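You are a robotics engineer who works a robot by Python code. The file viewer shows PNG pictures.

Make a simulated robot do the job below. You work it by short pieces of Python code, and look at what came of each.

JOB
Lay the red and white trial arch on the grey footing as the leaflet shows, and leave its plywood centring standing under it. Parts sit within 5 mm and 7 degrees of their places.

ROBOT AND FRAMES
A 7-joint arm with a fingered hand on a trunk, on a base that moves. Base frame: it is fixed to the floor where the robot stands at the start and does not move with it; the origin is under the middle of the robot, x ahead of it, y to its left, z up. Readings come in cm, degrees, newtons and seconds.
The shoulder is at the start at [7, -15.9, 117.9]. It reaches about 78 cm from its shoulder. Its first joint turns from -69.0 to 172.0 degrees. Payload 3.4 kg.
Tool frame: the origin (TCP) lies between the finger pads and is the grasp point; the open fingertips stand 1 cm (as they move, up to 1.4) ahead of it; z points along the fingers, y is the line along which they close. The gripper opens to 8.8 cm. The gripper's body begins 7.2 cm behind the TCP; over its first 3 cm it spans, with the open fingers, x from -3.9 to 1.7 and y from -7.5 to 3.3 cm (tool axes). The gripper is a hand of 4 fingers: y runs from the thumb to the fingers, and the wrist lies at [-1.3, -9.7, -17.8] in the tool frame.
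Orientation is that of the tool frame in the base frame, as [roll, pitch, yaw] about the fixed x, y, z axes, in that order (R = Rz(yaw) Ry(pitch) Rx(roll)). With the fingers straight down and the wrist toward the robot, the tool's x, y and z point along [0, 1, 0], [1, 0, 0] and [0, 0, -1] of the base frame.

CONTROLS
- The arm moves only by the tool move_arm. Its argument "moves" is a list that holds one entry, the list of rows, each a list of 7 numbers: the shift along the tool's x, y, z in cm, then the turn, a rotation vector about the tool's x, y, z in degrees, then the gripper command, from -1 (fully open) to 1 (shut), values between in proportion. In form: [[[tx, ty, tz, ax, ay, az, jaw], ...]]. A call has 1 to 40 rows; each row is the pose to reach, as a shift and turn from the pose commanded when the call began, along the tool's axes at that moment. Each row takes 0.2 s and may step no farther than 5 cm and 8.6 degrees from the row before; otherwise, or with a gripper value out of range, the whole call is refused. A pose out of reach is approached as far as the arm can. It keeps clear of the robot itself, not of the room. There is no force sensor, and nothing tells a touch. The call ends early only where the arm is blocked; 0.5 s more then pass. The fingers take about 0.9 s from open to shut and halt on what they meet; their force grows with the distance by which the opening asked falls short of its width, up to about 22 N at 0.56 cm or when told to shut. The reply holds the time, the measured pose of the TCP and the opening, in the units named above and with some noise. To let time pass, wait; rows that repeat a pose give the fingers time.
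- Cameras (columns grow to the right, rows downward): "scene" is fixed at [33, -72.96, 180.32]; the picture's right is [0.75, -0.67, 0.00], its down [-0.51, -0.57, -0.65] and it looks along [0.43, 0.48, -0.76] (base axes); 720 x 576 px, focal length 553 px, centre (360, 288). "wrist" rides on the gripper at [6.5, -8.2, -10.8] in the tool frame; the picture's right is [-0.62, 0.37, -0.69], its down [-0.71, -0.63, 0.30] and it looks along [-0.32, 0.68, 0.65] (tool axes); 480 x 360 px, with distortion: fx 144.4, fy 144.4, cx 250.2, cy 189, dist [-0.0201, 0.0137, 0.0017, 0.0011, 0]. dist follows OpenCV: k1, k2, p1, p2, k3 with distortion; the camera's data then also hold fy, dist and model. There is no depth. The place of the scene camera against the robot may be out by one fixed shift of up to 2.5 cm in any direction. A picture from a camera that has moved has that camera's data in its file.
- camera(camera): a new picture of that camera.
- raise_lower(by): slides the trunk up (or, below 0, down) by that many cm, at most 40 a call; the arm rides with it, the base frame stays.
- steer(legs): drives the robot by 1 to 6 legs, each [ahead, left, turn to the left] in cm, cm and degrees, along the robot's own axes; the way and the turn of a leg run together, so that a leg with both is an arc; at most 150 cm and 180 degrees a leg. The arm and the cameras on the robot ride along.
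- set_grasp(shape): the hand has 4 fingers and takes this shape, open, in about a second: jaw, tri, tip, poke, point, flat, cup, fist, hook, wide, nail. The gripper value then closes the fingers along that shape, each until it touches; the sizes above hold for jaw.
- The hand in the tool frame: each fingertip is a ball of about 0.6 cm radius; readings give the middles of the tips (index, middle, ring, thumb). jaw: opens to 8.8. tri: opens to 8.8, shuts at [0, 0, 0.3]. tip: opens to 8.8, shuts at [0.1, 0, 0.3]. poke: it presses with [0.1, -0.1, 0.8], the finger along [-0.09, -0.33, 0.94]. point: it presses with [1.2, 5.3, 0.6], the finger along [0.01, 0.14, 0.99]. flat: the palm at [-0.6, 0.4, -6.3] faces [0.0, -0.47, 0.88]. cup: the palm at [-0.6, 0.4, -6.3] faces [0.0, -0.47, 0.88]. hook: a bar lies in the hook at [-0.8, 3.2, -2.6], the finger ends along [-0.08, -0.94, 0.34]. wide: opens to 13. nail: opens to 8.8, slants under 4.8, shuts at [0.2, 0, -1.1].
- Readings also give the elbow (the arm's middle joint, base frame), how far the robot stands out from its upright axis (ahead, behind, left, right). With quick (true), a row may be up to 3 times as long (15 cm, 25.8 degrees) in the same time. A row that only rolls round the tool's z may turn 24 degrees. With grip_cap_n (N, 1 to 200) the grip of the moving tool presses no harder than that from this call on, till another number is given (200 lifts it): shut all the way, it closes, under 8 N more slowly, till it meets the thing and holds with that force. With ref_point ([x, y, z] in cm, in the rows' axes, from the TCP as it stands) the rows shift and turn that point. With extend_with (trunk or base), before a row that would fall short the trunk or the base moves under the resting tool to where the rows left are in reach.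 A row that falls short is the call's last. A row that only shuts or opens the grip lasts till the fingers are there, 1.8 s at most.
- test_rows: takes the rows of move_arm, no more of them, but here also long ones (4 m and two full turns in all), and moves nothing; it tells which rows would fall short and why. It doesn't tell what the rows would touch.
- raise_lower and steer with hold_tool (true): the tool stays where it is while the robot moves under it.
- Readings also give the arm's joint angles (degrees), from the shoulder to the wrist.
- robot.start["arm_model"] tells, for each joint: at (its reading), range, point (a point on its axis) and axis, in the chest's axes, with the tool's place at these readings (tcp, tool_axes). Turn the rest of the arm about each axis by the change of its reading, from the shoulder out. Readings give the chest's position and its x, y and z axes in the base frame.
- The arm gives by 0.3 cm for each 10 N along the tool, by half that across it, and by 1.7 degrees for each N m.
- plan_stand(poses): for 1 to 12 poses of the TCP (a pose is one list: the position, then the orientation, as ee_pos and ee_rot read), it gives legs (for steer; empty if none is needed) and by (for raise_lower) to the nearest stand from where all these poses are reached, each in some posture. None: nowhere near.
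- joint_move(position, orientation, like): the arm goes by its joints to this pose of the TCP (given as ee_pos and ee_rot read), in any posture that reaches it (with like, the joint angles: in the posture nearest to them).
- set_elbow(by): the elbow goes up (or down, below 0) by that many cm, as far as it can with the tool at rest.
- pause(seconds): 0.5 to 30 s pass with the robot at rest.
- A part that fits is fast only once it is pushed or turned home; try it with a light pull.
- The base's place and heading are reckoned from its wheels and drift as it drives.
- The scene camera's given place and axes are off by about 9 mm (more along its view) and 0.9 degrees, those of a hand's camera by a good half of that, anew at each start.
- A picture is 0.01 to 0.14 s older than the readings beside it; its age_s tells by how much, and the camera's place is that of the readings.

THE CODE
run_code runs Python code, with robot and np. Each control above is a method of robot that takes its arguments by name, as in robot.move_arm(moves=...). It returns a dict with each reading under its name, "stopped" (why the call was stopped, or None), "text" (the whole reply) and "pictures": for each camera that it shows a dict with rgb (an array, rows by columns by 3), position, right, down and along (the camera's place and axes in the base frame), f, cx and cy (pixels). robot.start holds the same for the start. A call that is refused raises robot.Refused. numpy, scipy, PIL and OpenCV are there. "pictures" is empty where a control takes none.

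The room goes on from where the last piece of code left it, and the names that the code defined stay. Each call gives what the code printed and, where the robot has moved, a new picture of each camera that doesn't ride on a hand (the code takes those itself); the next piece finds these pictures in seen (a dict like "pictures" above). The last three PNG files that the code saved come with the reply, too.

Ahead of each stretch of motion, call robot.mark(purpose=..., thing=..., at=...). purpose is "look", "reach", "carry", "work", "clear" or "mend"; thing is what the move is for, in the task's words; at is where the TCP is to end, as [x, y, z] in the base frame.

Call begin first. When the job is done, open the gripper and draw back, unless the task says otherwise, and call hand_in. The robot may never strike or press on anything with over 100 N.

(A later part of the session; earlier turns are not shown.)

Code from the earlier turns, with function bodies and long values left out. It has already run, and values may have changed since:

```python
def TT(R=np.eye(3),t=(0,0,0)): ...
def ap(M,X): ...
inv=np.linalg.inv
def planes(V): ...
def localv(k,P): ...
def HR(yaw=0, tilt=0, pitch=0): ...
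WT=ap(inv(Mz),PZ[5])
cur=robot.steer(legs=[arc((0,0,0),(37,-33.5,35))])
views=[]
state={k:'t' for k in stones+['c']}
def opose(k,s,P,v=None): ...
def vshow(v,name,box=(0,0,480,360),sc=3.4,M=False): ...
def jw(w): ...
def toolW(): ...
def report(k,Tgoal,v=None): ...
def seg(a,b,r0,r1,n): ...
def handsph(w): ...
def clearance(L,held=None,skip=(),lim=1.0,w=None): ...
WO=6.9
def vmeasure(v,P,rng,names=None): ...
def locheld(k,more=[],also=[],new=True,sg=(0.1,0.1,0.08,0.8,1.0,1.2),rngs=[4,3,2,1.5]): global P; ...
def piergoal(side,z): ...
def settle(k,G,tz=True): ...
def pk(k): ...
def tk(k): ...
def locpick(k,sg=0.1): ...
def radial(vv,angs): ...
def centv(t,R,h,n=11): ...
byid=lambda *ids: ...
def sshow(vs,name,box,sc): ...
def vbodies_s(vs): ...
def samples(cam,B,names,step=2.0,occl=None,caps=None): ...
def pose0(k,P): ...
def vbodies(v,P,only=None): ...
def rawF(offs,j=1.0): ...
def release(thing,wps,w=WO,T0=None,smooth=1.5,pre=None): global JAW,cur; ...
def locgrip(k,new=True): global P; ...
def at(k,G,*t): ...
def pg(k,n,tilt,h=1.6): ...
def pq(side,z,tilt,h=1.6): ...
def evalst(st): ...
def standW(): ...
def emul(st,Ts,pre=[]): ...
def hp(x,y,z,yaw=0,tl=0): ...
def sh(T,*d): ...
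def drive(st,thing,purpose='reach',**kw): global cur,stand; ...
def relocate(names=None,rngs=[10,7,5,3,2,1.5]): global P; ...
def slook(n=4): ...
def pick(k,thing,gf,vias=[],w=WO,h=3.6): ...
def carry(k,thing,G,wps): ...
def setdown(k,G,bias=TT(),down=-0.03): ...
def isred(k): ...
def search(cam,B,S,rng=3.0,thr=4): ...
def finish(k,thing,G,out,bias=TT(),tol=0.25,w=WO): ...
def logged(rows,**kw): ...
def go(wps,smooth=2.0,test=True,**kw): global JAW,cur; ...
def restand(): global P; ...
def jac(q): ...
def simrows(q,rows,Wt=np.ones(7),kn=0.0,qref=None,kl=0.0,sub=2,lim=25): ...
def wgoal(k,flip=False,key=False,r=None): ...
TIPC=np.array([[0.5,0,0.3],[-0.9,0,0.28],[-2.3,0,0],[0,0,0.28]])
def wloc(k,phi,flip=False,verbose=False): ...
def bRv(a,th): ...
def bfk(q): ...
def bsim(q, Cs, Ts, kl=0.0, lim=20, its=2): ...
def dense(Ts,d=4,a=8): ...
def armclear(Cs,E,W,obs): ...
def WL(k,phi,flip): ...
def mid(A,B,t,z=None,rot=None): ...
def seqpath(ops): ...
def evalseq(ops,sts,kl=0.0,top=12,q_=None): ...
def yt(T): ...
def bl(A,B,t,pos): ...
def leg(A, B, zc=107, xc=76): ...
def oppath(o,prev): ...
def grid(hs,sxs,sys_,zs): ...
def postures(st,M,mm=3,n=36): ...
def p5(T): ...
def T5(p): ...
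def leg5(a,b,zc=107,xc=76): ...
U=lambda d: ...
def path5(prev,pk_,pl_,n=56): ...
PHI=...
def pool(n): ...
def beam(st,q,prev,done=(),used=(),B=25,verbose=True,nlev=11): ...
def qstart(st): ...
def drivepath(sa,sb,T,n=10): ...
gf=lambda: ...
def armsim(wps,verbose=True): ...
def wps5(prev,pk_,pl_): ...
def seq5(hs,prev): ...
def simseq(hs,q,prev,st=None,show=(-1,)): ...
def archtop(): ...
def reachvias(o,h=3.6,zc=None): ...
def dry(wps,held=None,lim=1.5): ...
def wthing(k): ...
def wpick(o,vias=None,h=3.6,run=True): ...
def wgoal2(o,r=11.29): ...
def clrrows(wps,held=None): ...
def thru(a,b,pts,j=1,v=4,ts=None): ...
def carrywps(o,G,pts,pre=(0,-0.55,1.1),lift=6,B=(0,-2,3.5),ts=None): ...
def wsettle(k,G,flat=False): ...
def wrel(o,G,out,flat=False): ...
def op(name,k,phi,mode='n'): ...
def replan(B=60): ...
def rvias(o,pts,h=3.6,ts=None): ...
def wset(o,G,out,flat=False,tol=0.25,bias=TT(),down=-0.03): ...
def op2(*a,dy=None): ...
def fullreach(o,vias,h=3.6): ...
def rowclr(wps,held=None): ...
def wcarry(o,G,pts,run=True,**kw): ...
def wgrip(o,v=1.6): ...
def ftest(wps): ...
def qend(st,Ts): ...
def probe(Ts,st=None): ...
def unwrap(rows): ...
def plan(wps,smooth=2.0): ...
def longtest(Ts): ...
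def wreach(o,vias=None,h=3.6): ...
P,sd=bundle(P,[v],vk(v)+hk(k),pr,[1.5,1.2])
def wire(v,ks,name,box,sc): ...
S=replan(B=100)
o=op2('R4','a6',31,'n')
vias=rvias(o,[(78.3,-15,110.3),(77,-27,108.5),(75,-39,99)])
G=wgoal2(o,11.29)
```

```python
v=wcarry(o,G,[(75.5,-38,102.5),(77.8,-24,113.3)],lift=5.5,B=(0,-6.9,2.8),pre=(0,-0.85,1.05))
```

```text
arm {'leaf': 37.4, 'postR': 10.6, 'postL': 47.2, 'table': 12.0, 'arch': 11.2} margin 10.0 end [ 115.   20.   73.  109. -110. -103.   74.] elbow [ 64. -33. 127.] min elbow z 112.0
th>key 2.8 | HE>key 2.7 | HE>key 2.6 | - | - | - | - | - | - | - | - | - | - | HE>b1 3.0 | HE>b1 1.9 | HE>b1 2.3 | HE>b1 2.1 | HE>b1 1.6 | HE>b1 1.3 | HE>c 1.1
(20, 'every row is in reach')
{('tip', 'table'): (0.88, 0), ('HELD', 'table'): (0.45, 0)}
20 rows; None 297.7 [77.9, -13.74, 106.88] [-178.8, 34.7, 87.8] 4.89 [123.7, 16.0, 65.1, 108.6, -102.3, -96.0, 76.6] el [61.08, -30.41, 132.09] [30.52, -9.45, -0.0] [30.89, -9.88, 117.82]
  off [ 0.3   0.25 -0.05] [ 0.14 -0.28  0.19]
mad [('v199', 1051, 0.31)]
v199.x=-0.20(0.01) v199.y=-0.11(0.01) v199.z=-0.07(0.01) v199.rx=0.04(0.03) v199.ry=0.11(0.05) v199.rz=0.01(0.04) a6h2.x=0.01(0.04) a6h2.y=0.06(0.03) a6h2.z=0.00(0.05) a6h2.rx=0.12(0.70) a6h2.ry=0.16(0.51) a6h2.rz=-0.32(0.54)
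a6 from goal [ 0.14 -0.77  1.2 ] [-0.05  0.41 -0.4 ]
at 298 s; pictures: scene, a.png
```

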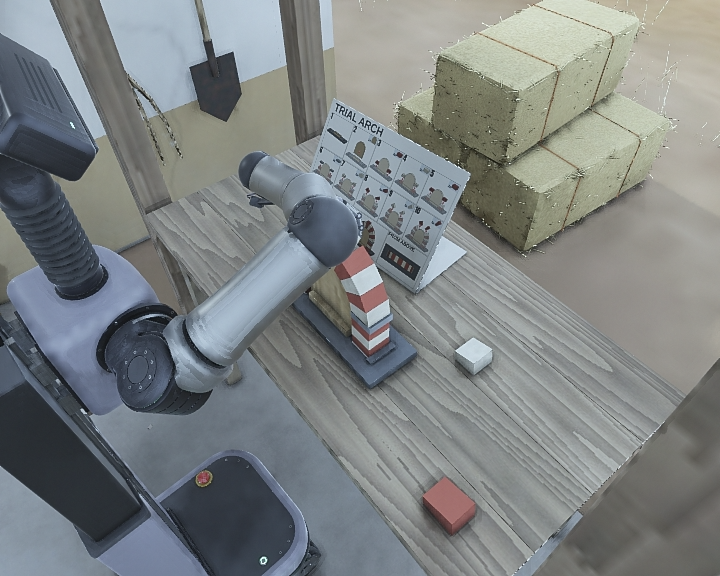

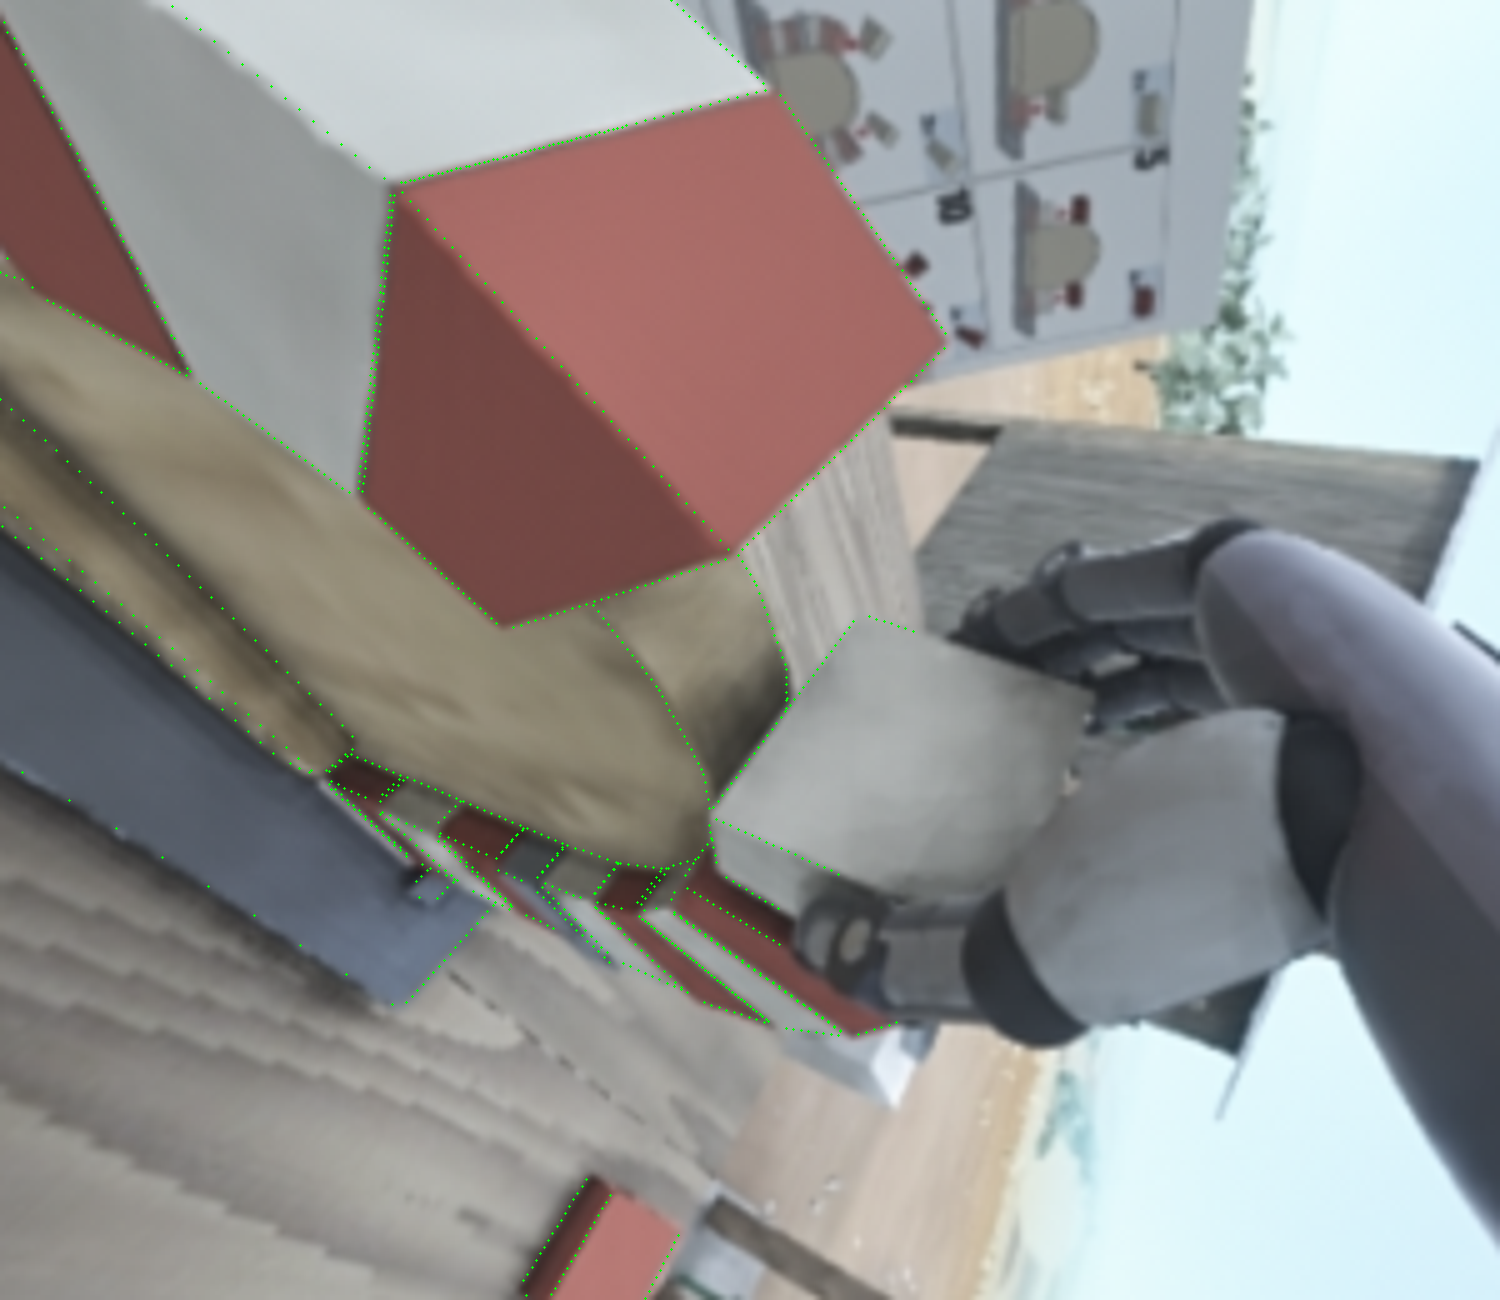

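```python
E=setdown(o['k'],G,down=-0.17); wire(views[-1],[o['k'],'b1'],'b.png',(170,170,300,290),9)
```

```text
6 rows; None 299.3 [77.6, -14.55, 105.7] [-179.0, 34.6, 88.2] 4.89 [123.5, 17.4, 63.5, 111.1, -103.8, -94.6, 77.8] el [61.45, -31.62, 131.81] [30.52, -9.45, -0.0] [30.88, -9.72, 117.76]
  off [ 0.05 -0.07 -0.  ] [-0.31 -0.09  0.09]
mad [('v200', 935, 0.27)]
v200.x=-0.08(0.01) v200.y=-0.01(0.01) v200.z=-0.17(0.01) v200.rx=-0.07(0.04) v200.ry=0.21(0.05) v200.rz=0.01(0.04) a6h3.x=0.03(0.04) a6h3.y=-0.06(0.03) a6h3.z=-0.02(0.05) a6h3.rx=0.18(0.69) a6h3.ry=-0.18(0.51) a6h3.rz=-0.03(0.52)
a6 from goal [-0.03 -0.17 -0.06] [ 0.31 -0.44 -0.31]
at 299 s; pictures: scene, a.png, b.png
```

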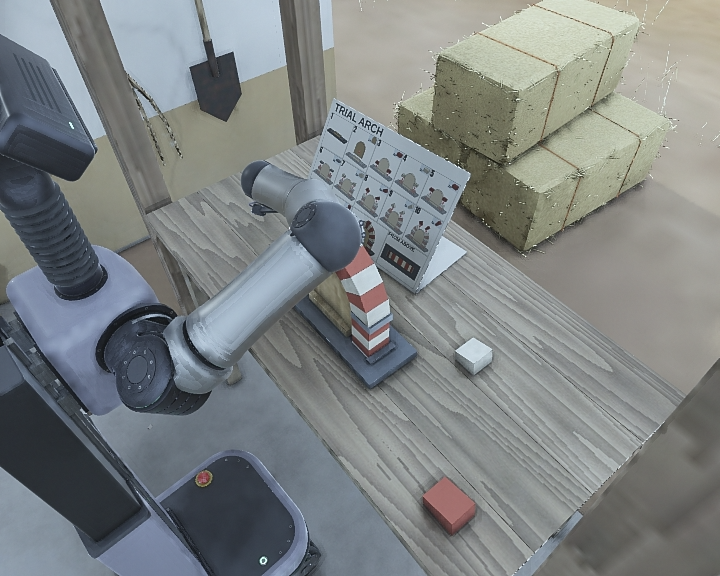

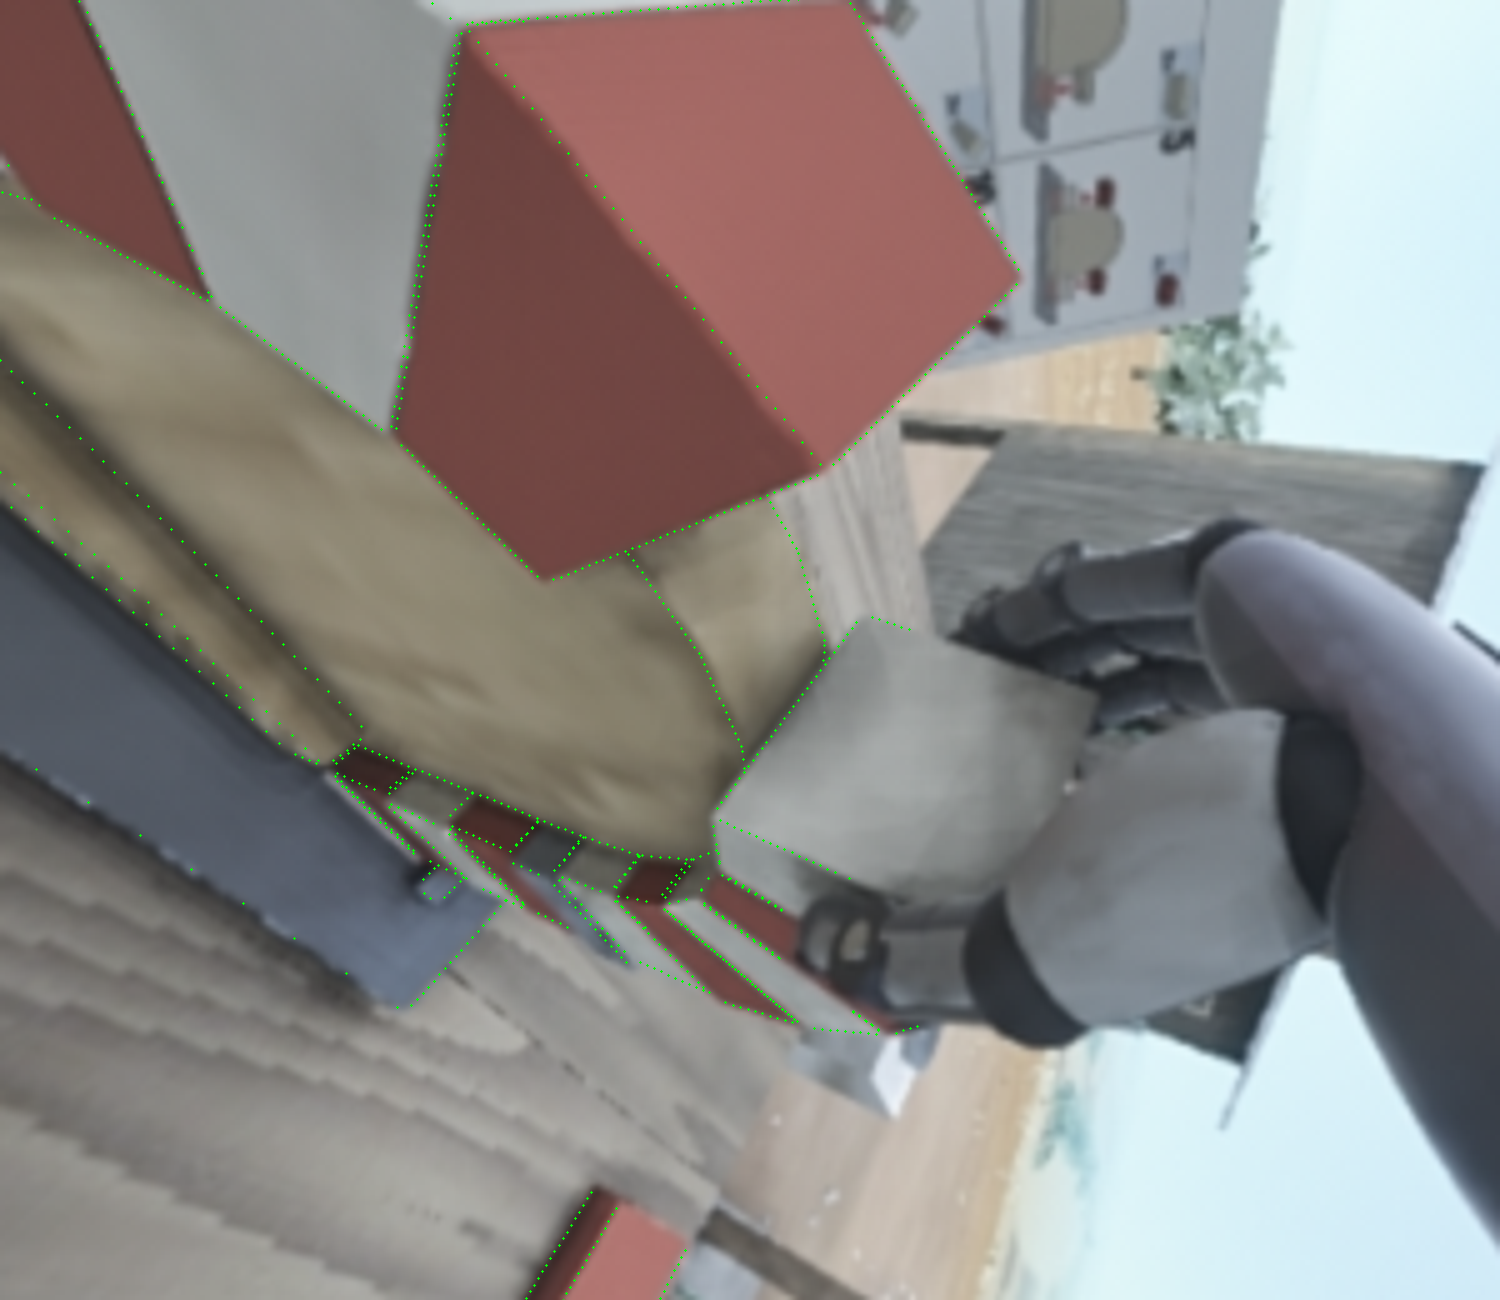

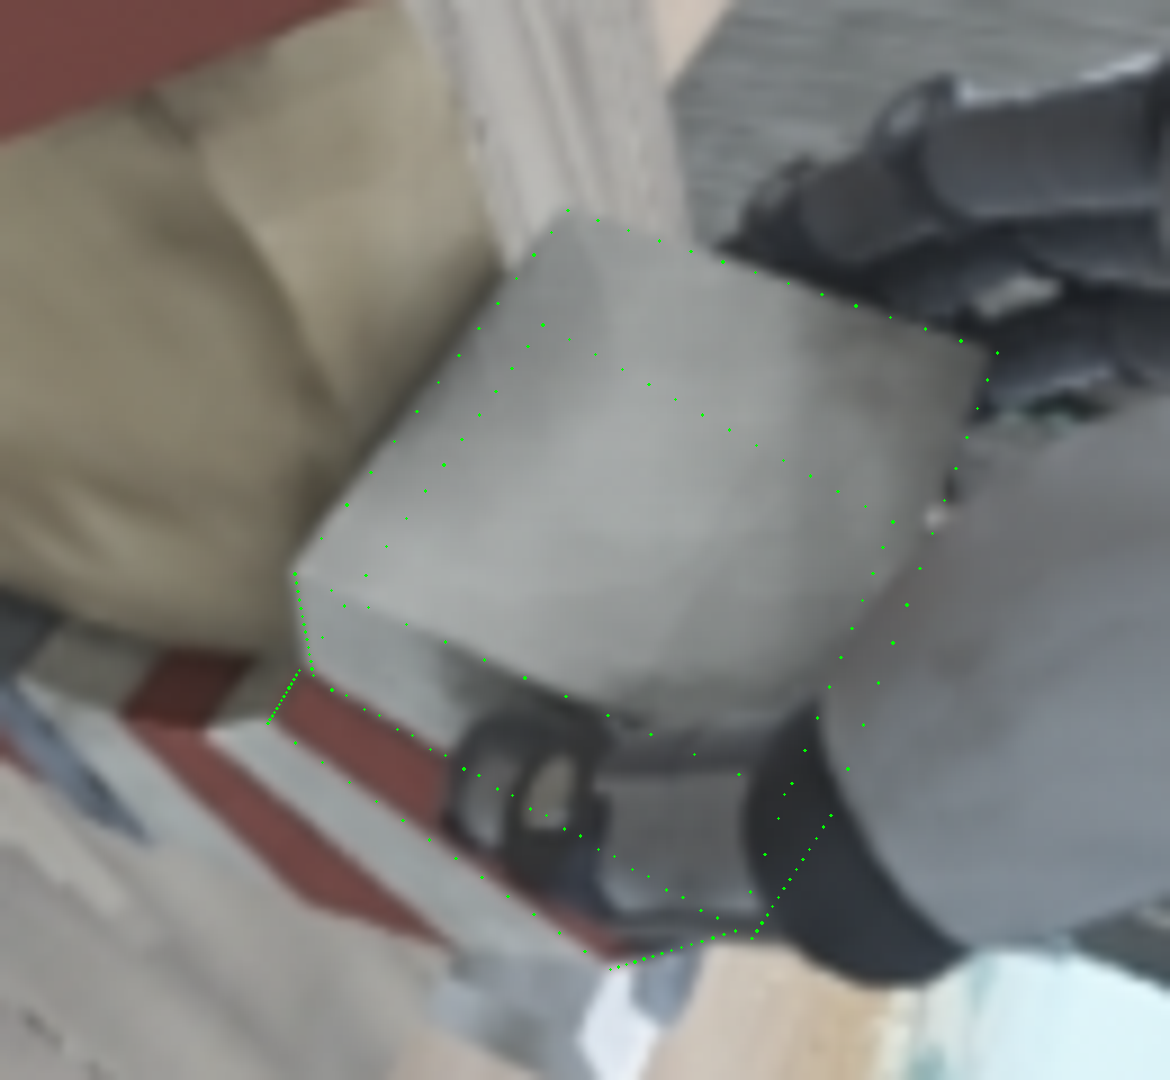

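```python
v=wrel(o,G,[((0,0.0,2.4),2.0),((0.3,-2.6,6.4,0,8),3)])
S=replan(B=100)
```

```text
clear {}
None 301.8 [78.01, -17.13, 111.96] [-178.4, 26.7, 88.5] 6.89 [128.8, 29.2, 69.2, 112.4, -99.7, -93.3, 69.6] el [58.65, -36.6, 133.13] [30.52, -9.45, -0.0] [30.91, -9.83, 117.97]
mad [('v201', 891, 0.3)]
v201.x=-0.07(0.02) v201.y=-0.05(0.01) v201.z=-0.16(0.02) v201.rx=0.06(0.04) v201.ry=0.24(0.06) v201.rz=0.07(0.05) a6p.x=-0.04(0.03) a6p.y=-0.10(0.04) a6p.z=-0.08(0.05) a6p.rx=-0.07(0.38) a6p.ry=-0.21(0.42) a6p.rz=-0.07(0.36)
a6 from goal [-0.04 -0.1  -0.08] [-0.07 -0.21 -0.07]
(31.4, -9.9, 0.2, 115.8) pen 0 rows 88 m 14 L4:a4,22p(17/8) K:key,25p(14/2)
at 302 s; pictures: scene, b.png
```

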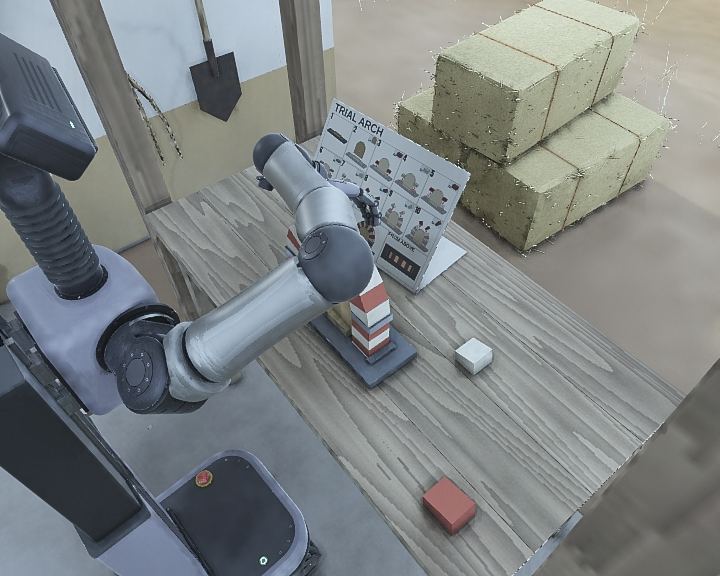

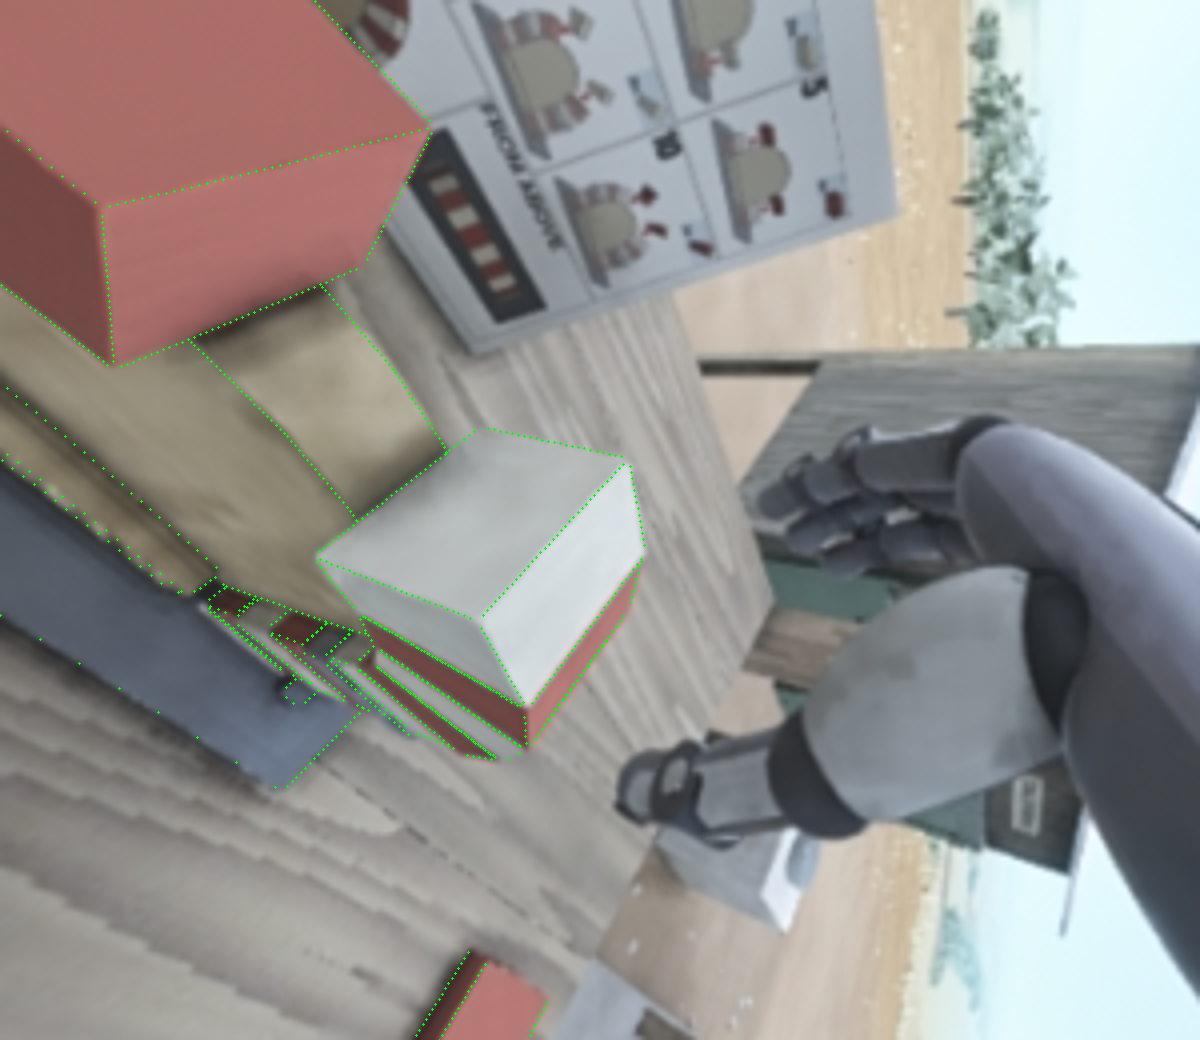

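```python
for phi in(22,26,30): 
    oo=op('L4','a4',phi,'p'); print(phi,{kk:x for kk,x in clearance([(oo['place'],jw(WO))],lim=3).items() if kk[0] in('palm','cam','wrist') or kk[1]=='a6'})
o=op2('L4','a4',27,'p'); print(o['l'][:3,3]); simseq([('L4','a4',27,'p'),('K','key',28,'p')],np.array(cur['joint angles']),p5(toolW())-U(4))
vias=rvias(o,[(82,-26,108.5),(88,-35,99)])
v=wreach(o,vias)
```

```text
22 {('palm', 'a6'): (1.26, 0), ('finger', 'a6'): (-0.46, 0), ('wrist', 'a6'): (2.59, 0), ('cam', 'a6'): (2.9, 0), ('thumb', 'a6'): (0.39, 0), ('palm', 'b1'): (2.08, 0), ('wrist', 'b1'): (1.41, 0), ('cam', 'b1'): (2.97, 0)}
26 {('finger', 'a6'): (-0.08, 0), ('palm', 'a6'): (1.68, 0), ('wrist', 'a6'): (2.99, 0), ('thumb', 'a6'): (0.39, 0), ('palm', 'b1'): (2.8, 0), ('wrist', 'b1'): (2.13, 0)}
30 {('finger', 'a6'): (0.31, 0), ('palm', 'a6'): (2.11, 0), ('thumb', 'a6'): (0.39, 0), ('wrist', 'b1'): (2.95, 0)}
[0.   0.35 2.15]
('L4', 'a4', 27, 'p') min 15.0 joint 6 at [ 79.  -9. 106. 177. -38.] q [  90.   30.  100.   71.  -41. -100. -139.] end [  88.   30.   99.   72.  -43.  -98. -141.] el [ 64. -37. 115.] err 0.0
('K', 'key', 28, 'p') min 14.0 joint 6 at [ 79.  -9. 107. 177. -38.] q [  91.   29.  100.   71.  -40. -101. -138.] end [  86.   39.   98.   75.  -32.  -96. -154.] el [ 62. -41. 115.] err 0.0
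arm {'leaf': 32.0, 'postR': 16.7, 'postL': 54.2, 'table': 15.8, 'arch': 17.0} margin 24.0 end [ 80.  60.  75.  67. -52. -28.  -5.] elbow [ 55. -48. 112.] min elbow z 112.0
ti>b1 2.3 | ti>b1 2.9 | ti>a6 3.4 | - | - | - | - | - | - | - | ti>a4 2.4 | ti>a4 0.8 | ti>a4 0.7
every row is in reach
13 rows; None 304.9 [90.98, -39.47, 87.73] [-179.9, -27.0, 86.7] 6.89 [82.3, 60.3, 72.8, 68.3, -52.4, -27.2, -3.8] el [53.26, -48.51, 114.49] [30.52, -9.45, -0.0] [30.98, -9.87, 117.67]
  off [-0.1   0.15 -0.06] [ 0.02  0.1  -0.01]
mad [('v202', 69, 0.11)]
v202.x=0.05(0.05) v202.y=-0.12(0.04) v202.z=-0.02(0.09) v202.rx=0.04(0.14) v202.ry=0.01(0.15) v202.rz=-0.04(0.14) a4.x=91.88(0.05) a4.y=-39.99(0.06) a4.a=-3.41(0.62)
to go [-0.06  0.06 -3.66] [-0.14 -0.11  0.2 ] [[0.47, 3.94, 0.28], [-0.9, 4.11, 0.37], [-2.34, 4.05, 0.0], [-0.02, -4.09, 0.29]]
at 305 s; pictures: scene, a.png
```

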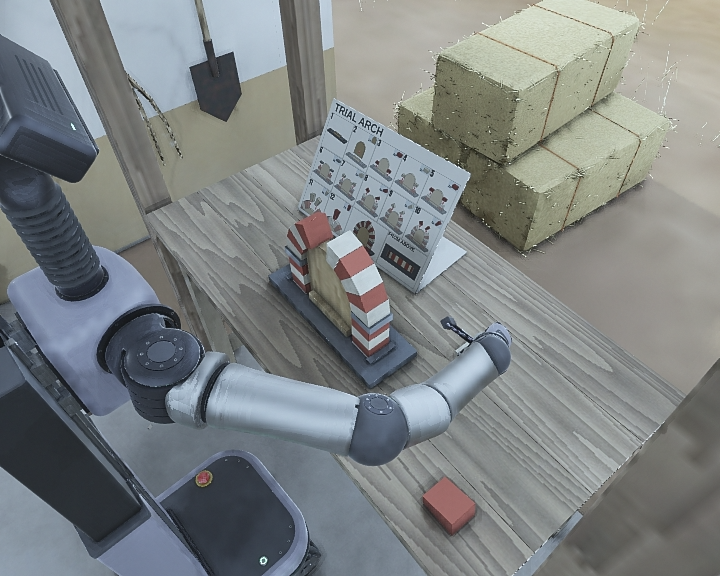

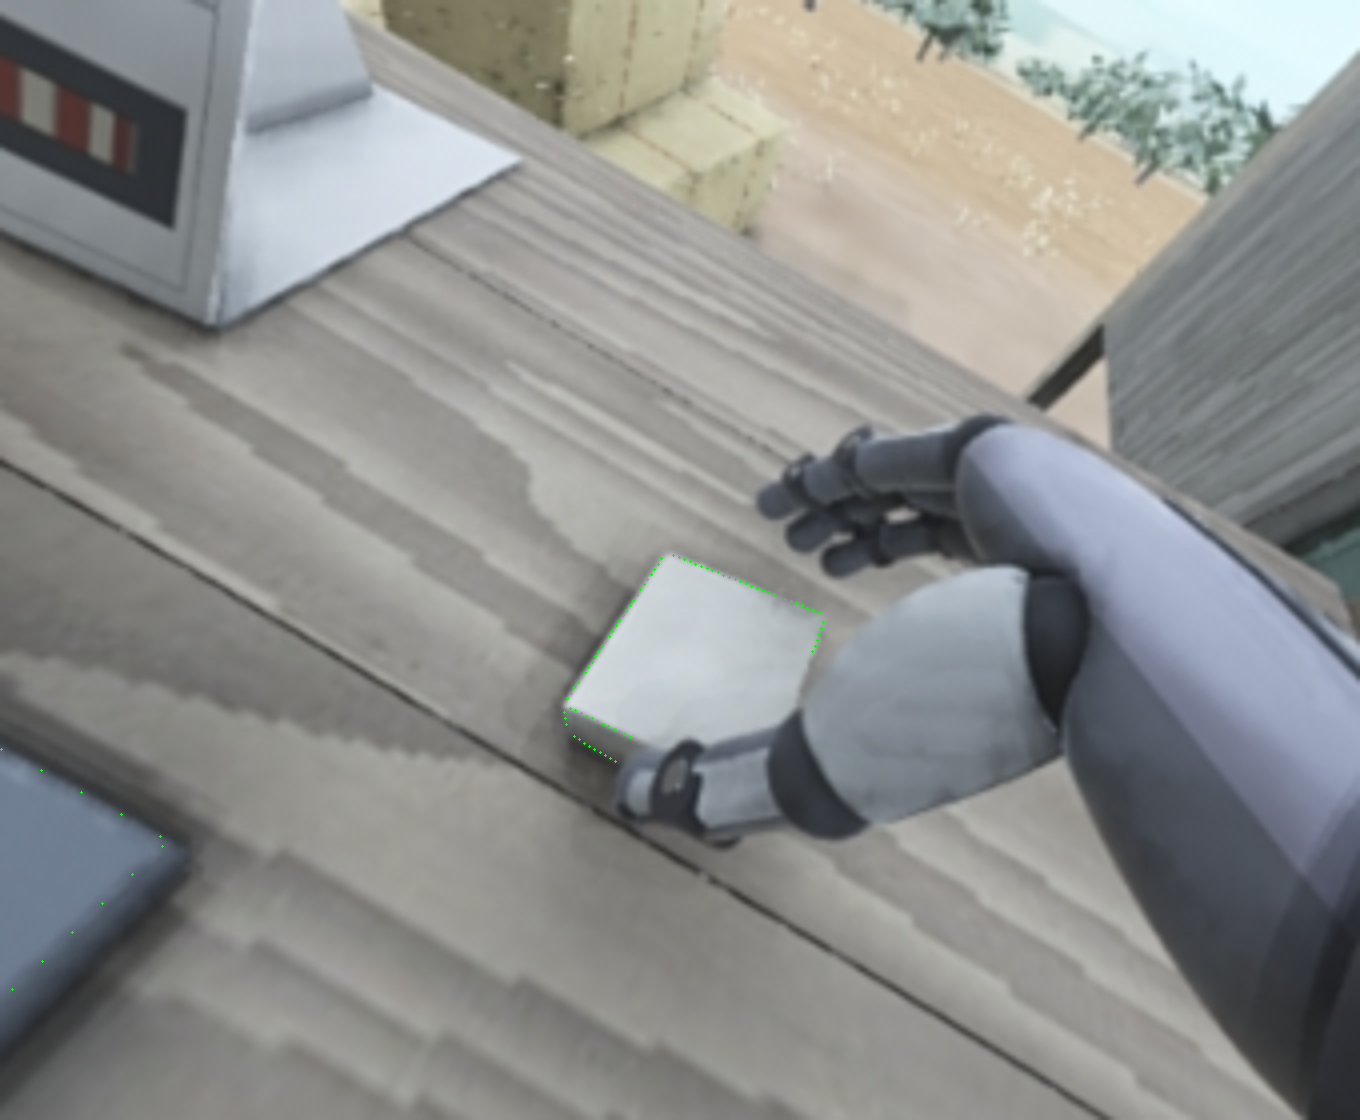

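```python
def pdist(X,T,V):
    Y=ap(inv(T),X); n=len(V)//2; pg=V[:n,1:]; dx=np.abs(Y[:,0])-abs(V[0,0]); p=Y[:,1:]
    a=pg; b=np.roll(pg,-1,0); e=b-a; t=np.clip(((p[:,None]-a)*e).sum(2)/(e*e).sum(1),0,1); d=np.linalg.norm(p[:,None]-(a+t[...,None]*e),axis=2).min(1)
    cr=e[:,0]*(p[:,None,1]-a[:,1])-e[:,1]*(p[:,None,0]-a[:,0]); ins=(cr>0).all(1)|(cr<0).all(1); d=np.where(ins,-d,d)
    return np.where((d>0)&(dx>0),np.hypot(d,dx),np.maximum(d,dx))
def handfine(w):
    S=[];N=[]
    def add(L,n): S.extend(L); N.extend([n]*len(L))
    yk=5.3-(8.8-w)*0.3
    for x,z,xr in((0.55,0.35,0.9),(-0.9,0.28,-1.1),(-2.3,0,-3.0)):
        add(seg((x,w/2+0.6,z),((x+xr)/2,yk,-3),0.6,0.85,10)[3:],'dist'); add(seg(((x+xr)/2,yk,-3),(xr,2.4,-7.5),0.85,0.9,14),'prox')
    add(seg((0,-w/2-0.6,0.3),(-0.3,-4.6,-7.5),0.6,1.6,20)[5:],'thumb')
    S0,N0=handsph(w)
    for s,n in zip(S0,N0):
        if n in('palm','wrist','cam'): S.append(s);N.append(n)
    return np.array(S),np.array(N)
def exact(T,w,extra={}):
    S,N=handfine(w); X=ap(T,S[:,:3]); out={}
    B={k:(opose(k,s,P),localv(k,P)) for k,s in state.items() if s=='p' and k[0] in 'ab'}; B.update(extra)
    for k,(Tk,V) in B.items():
        d=pdist(X,Tk,V)-S[:,3]
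        for n in set(N):
            if d[N==n].min()<out.get(str(n),(2.5,))[0]: out[str(n)]=(round(float(d[N==n].min()),2),k)
    return out
def tipm(k,l):
    V=localv(k,P); N,d=planes(V); X=ap(l,TIPC); return (-(X@N[:4].T-d[:4])).min(1).round(2),X[:,2].min().round(2)
G=wgoal(4,True,r=11.35)
for phi,dy,h in((27,0.35,2.15),(33,0.1,2.25),(33,-0.15,2.25),(38,0,2.3),(38,-0.25,2.3),(42,-0.3,2.4),(46,-0.4,2.47)):
    l=TT(HR(0,phi),(0,dy,h)); print(phi,dy,tipm('a4',l),exact(G@l,5.1),exact(G@l,6.9))
ex_={'L4':(G,localv('a4',P))}
GK=wgoal(5,True,True,r=12.15)
for phi,dy,h in((25,-0.15,2.3),(25,-0.7,2.3),(30,-0.3,2.4),(30,-0.8,2.4),(35,-0.9,2.45)):
    l=TT(HR(0,phi),(0,dy,h)); print('key',phi,dy,tipm('key',l),exact(GK@l,5.1,ex_),ap(pose0('key',P)@l,WT).round(1))
```

```text
27 0.35 (array([0.86, 1.49, 0.87, 1.19]), np.float64(1.11)) {'palm': (1.9, 'a6'), 'prox': (0.24, 'a6'), 'dist': (1.47, 'b4'), 'thumb': (1.22, 'a6')} {'palm': (1.9, 'a6'), 'prox': (0.33, 'a6'), 'dist': (1.84, 'b4'), 'thumb': (1.36, 'a6')}
33 0.1 (array([0.78, 1.52, 0.76, 1.14]), np.float64(1.0)) {'prox': (0.96, 'a6'), 'dist': (1.31, 'b4'), 'thumb': (1.81, 'a6')} {'prox': (1.05, 'a6'), 'dist': (1.71, 'b4'), 'thumb': (1.95, 'a6')}
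33 -0.15 (array([0.85, 1.52, 0.51, 1.21]), np.float64(1.0)) {'prox': (1.18, 'a6'), 'dist': (1.31, 'b4'), 'thumb': (2.0, 'a6')} {'prox': (1.28, 'a6'), 'dist': (1.71, 'b4'), 'thumb': (2.14, 'a6')}
38 0 (array([0.71, 1.53, 0.79, 1.1 ]), np.float64(0.88)) {'prox': (1.46, 'a6'), 'dist': (1.15, 'b4'), 'thumb': (2.23, 'a6')} {'prox': (1.55, 'a6'), 'dist': (1.58, 'b4'), 'thumb': (2.38, 'a6')}
38 -0.25 (array([0.78, 1.53, 0.55, 1.17]), np.float64(0.88)) {'prox': (1.67, 'a6'), 'dist': (1.15, 'b4'), 'thumb': (2.42, 'a6')} {'prox': (1.77, 'a6'), 'dist': (1.58, 'b4')}
42 -0.3 (array([0.66, 1.59, 0.6 , 1.08]), np.float64(0.86)) {'prox': (1.98, 'a6'), 'dist': (1.08, 'b4')} {'prox': (2.08, 'a6'), 'dist': (1.52, 'b4')}
46 -0.4 (array([0.59, 1.63, 0.62, 1.02]), np.float64(0.82)) {'prox': (2.32, 'a6'), 'dist': (0.99, 'b4')} {'prox': (2.44, 'a6'), 'dist': (1.45, 'b4')}
key 25 -0.15 (array([1.12, 1.67, 1.17, 1.44]), np.float64(1.33)) {'prox': (0.37, 'a6'), 'dist': (0.11, 'a6'), 'thumb': (-0.01, 'a6')} [ 55.2 -65.5  97.7]
key 25 -0.7 (array([1.28, 1.67, 0.62, 1.59]), np.float64(1.33)) {'prox': (0.61, 'a6'), 'dist': (0.15, 'a6'), 'thumb': (0.03, 'a6')} [ 55.1 -66.1  97.7]
key 30 -0.3 (array([1.02, 1.71, 1.12, 1.37]), np.float64(1.25)) {'prox': (0.56, 'a6'), 'dist': (0.11, 'a6'), 'thumb': (-0.0, 'a6')} [ 55.1 -67.   97. ]
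key 30 -0.8 (array([1.16, 1.71, 0.63, 1.51]), np.float64(1.25)) {'prox': (0.78, 'a6'), 'dist': (0.14, 'a6'), 'thumb': (0.09, 'a6')} [ 55.1 -67.5  97. ]
key 35 -0.9 (array([1.09, 1.7 , 0.65, 1.47]), np.float64(1.13)) {'prox': (0.95, 'a6'), 'dist': (0.14, 'a6'), 'thumb': (0.21, 'a6')} [ 55.  -68.8  96.1]
at 305 s; pictures: none, as the robot has not moved
```

```python
o['l']=TT(HR(0,34),(0,0.08,2.28)); o['phi']=34; print(tipm('a4',o['l']))
v=wgrip(o); G=wgoal2(o,11.33)
wps=carrywps(o,G,[(86,-35,102),(81,-24,112.5),(78.8,-15,114.2)],lift=5.5,B=(0,-7.2,2.2),pre=(0,-1.1,0.95),ts=[0.3,0.65,0.9]); armsim(wps); c=rowclr(wps,o['k']); print(ftest(wps+[(at(o['k'],G,0,0,0),1,1)]))
```

```text
(array([0.74, 1.54, 0.76, 1.12]), np.float64(0.99))
None 307.5 [90.7, -39.57, 84.18] [180.0, -33.9, 86.7] 5.07 [69.2, 57.5, 84.2, 59.1, -36.9, -30.3, -20.8] el [53.81, -47.49, 111.19] [30.52, -9.45, -0.0] [30.95, -9.87, 117.68]
[[0.51, 3.14, 0.39], [-0.96, 3.13, 0.25], [-2.31, 3.09, 0.01], [0.01, -3.18, 0.33]]
  off [ 0.13 -0.13  0.02] [ 0.13 -0.14 -0.04]
mad [('v203', 128, 0.07)]
v203.x=0.03(0.05) v203.y=-0.10(0.04) v203.z=-0.01(0.12) v203.rx=0.02(0.15) v203.ry=0.01(0.15) v203.rz=-0.02(0.14) a4h.x=-0.24(0.04) a4h.y=0.07(0.02) a4h.z=-0.01(0.04) a4h.rx=-0.00(0.38) a4h.ry=0.15(0.45) a4h.rz=-0.54(0.48)
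grasp [0.   0.16 2.36] planned [0.   0.08 2.28]
arm {'leaf': 22.7, 'postR': 17.6, 'postL': 62.1, 'table': 11.7, 'arch': 11.0} margin 8.0 end [  90.   28.  101.   70.  -46. -104. -135.] elbow [ 65. -36. 116.] min elbow z 109.0
- | - | - | - | - | - | - | - | - | - | - | - | - | HE>b1 3.7 | HE>b1 3.4 | HE>b2 3.4 | HE>a6 3.8 | HE>a6 3.6 | HE>a2 3.7 | - | HE>b1 3.9 | HE>b1 3.4 | HE>b1 3.4 | HE>b1 3.5 | HE>a6 3.0 | HE>a6 2.4 | HE>a6 2.3 | HE>b4 2.0 | HE>b4 1.7 | HE>b4 1.4 | fi>a6 1.1 | fi>a6 0.7
every row is in reach
at 308 s; pictures: scene, b.png
```

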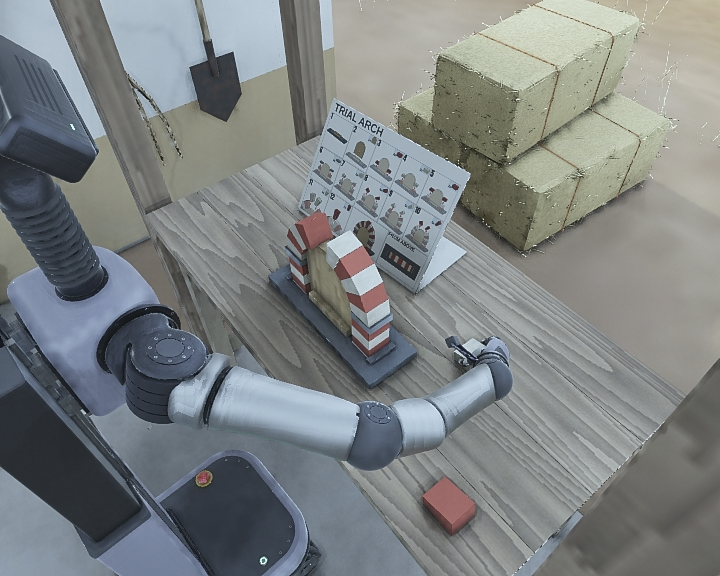

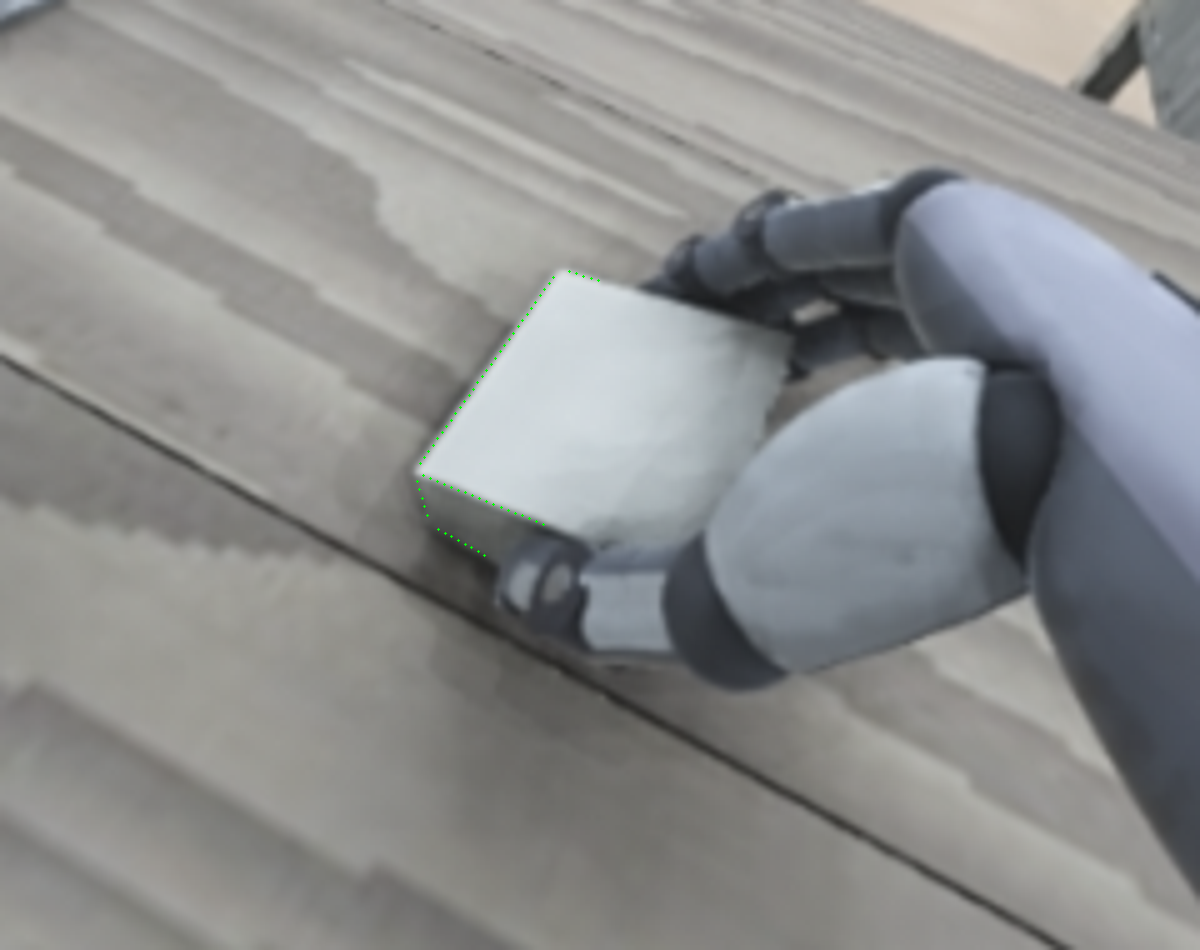

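```python
wps=carrywps(o,G,[(86,-35,102),(81,-24,112.5),(78.8,-15,114.2)],lift=5.5,B=(0,-7.2,2.2),pre=(0,-1.6,0.9),ts=[0.3,0.65,0.9]); c=rowclr(wps,o['k']); print(exact(wps[-1][0],5.1))
v=carry(o['k'],wthing(o['k']),G,wps)
```

```text
- | - | - | - | - | - | - | - | - | - | - | - | - | HE>b1 3.5 | HE>b2 3.3 | HE>b1 3.8 | HE>a6 3.7 | HE>a6 3.5 | HE>a2 3.7 | - | HE>b1 3.7 | HE>b1 3.4 | HE>b1 3.4 | HE>b1 3.6 | HE>a6 2.5 | HE>a6 2.3 | HE>b4 2.3 | HE>b4 1.8 | HE>b4 1.4 | HE>b4 1.1 | HE>b4 1.0
{'prox': (1.96, 'a6'), 'dist': (2.07, 'a6')}
{('HELD', 'table'): (0.48, 0)}
31 rows; None 314.4 [77.97, -9.56, 107.6] [-179.2, 31.5, -92.9] 4.83 [92.4, 27.2, 97.9, 70.6, -43.9, -102.3, -135.0] el [63.72, -35.86, 119.16] [30.52, -9.45, -0.0] [30.96, -9.78, 117.48]
  off [ 0.1  -0.24  0.18] [-0.02  0.31 -0.04]
mad [('v204', 984, 0.33)]
v204.x=0.12(0.01) v204.y=-0.04(0.01) v204.z=-0.13(0.02) v204.rx=0.03(0.04) v204.ry=-0.12(0.06) v204.rz=0.06(0.04) a4h2.x=-0.02(0.04) a4h2.y=-0.02(0.04) a4h2.z=-0.03(0.06) a4h2.rx=0.39(0.72) a4h2.ry=0.56(0.58) a4h2.rz=-1.24(0.58)
a4 from goal [-0.31 -1.4   0.95] [ 0.57  0.58 -1.25]
at 314 s; pictures: scene, a.png
```

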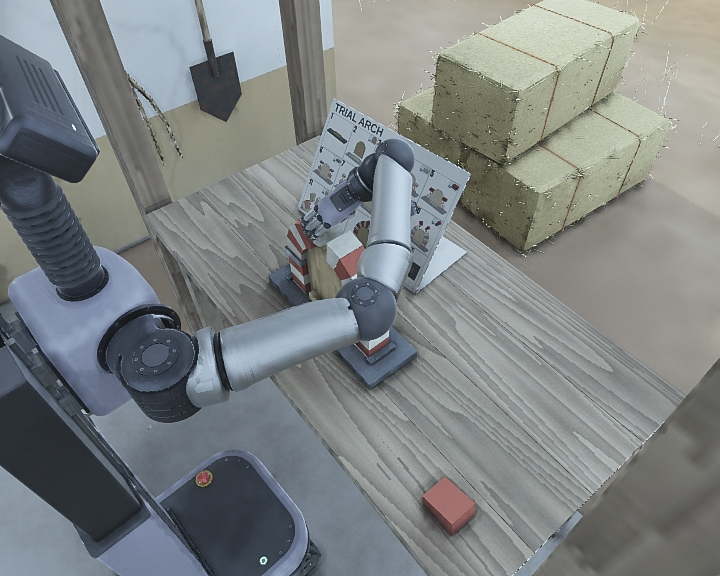

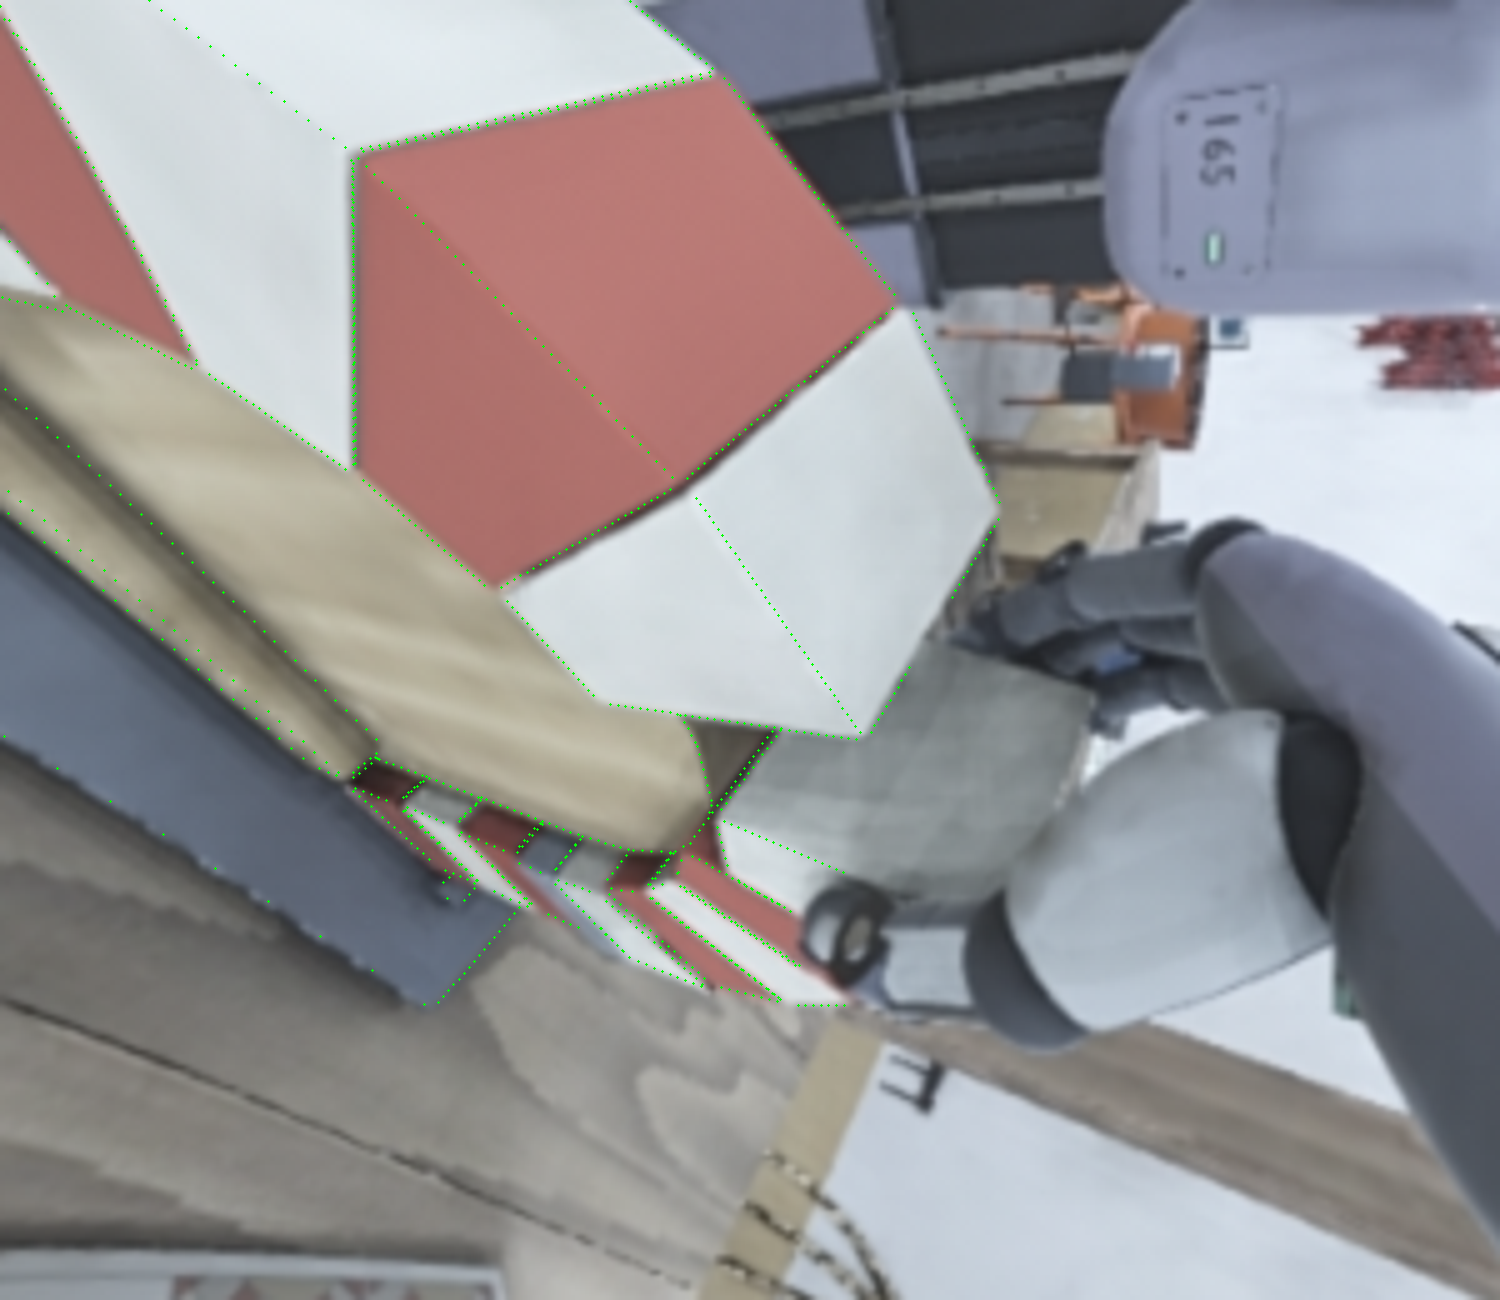

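```python
k=o['k']
go([(at(k,G,0,-0.25,0.4),1,0.5),(at(k,G,0,-0.02,-0.18),1,0.35)],smooth=1.0)
v=locheld(k); E=report(k,G); vshow(v,'a.png',(60,70,360,330),5); wire(v,[k,'b4'],'b.png',(170,170,300,290),9)
```

```text
6 rows; None 316.1 [77.79, -9.2, 105.8] [-178.3, 31.9, -91.6] 4.83 [91.0, 27.6, 97.0, 72.4, -45.1, -100.1, -136.7] el [63.58, -36.02, 118.53] [30.52, -9.45, -0.0] [30.94, -9.8, 117.49]
  off [-0.13  0.08  0.06] [0.1  0.04 0.33]
mad [('v205', 996, 0.3)]
v205.x=0.14(0.01) v205.y=-0.08(0.01) v205.z=-0.09(0.01) v205.rx=-0.02(0.03) v205.ry=0.03(0.06) v205.rz=0.01(0.04) a4h3.x=-0.00(0.04) a4h3.y=-0.01(0.04) a4h3.z=-0.03(0.06) a4h3.rx=-0.14(0.71) a4h3.ry=-0.01(0.59) a4h3.rz=0.66(0.71)
a4 from goal [-0.01 -0.04 -0.17] [-0.07  0.24  0.42]
at 316 s; pictures: scene, a.png, b.png
```

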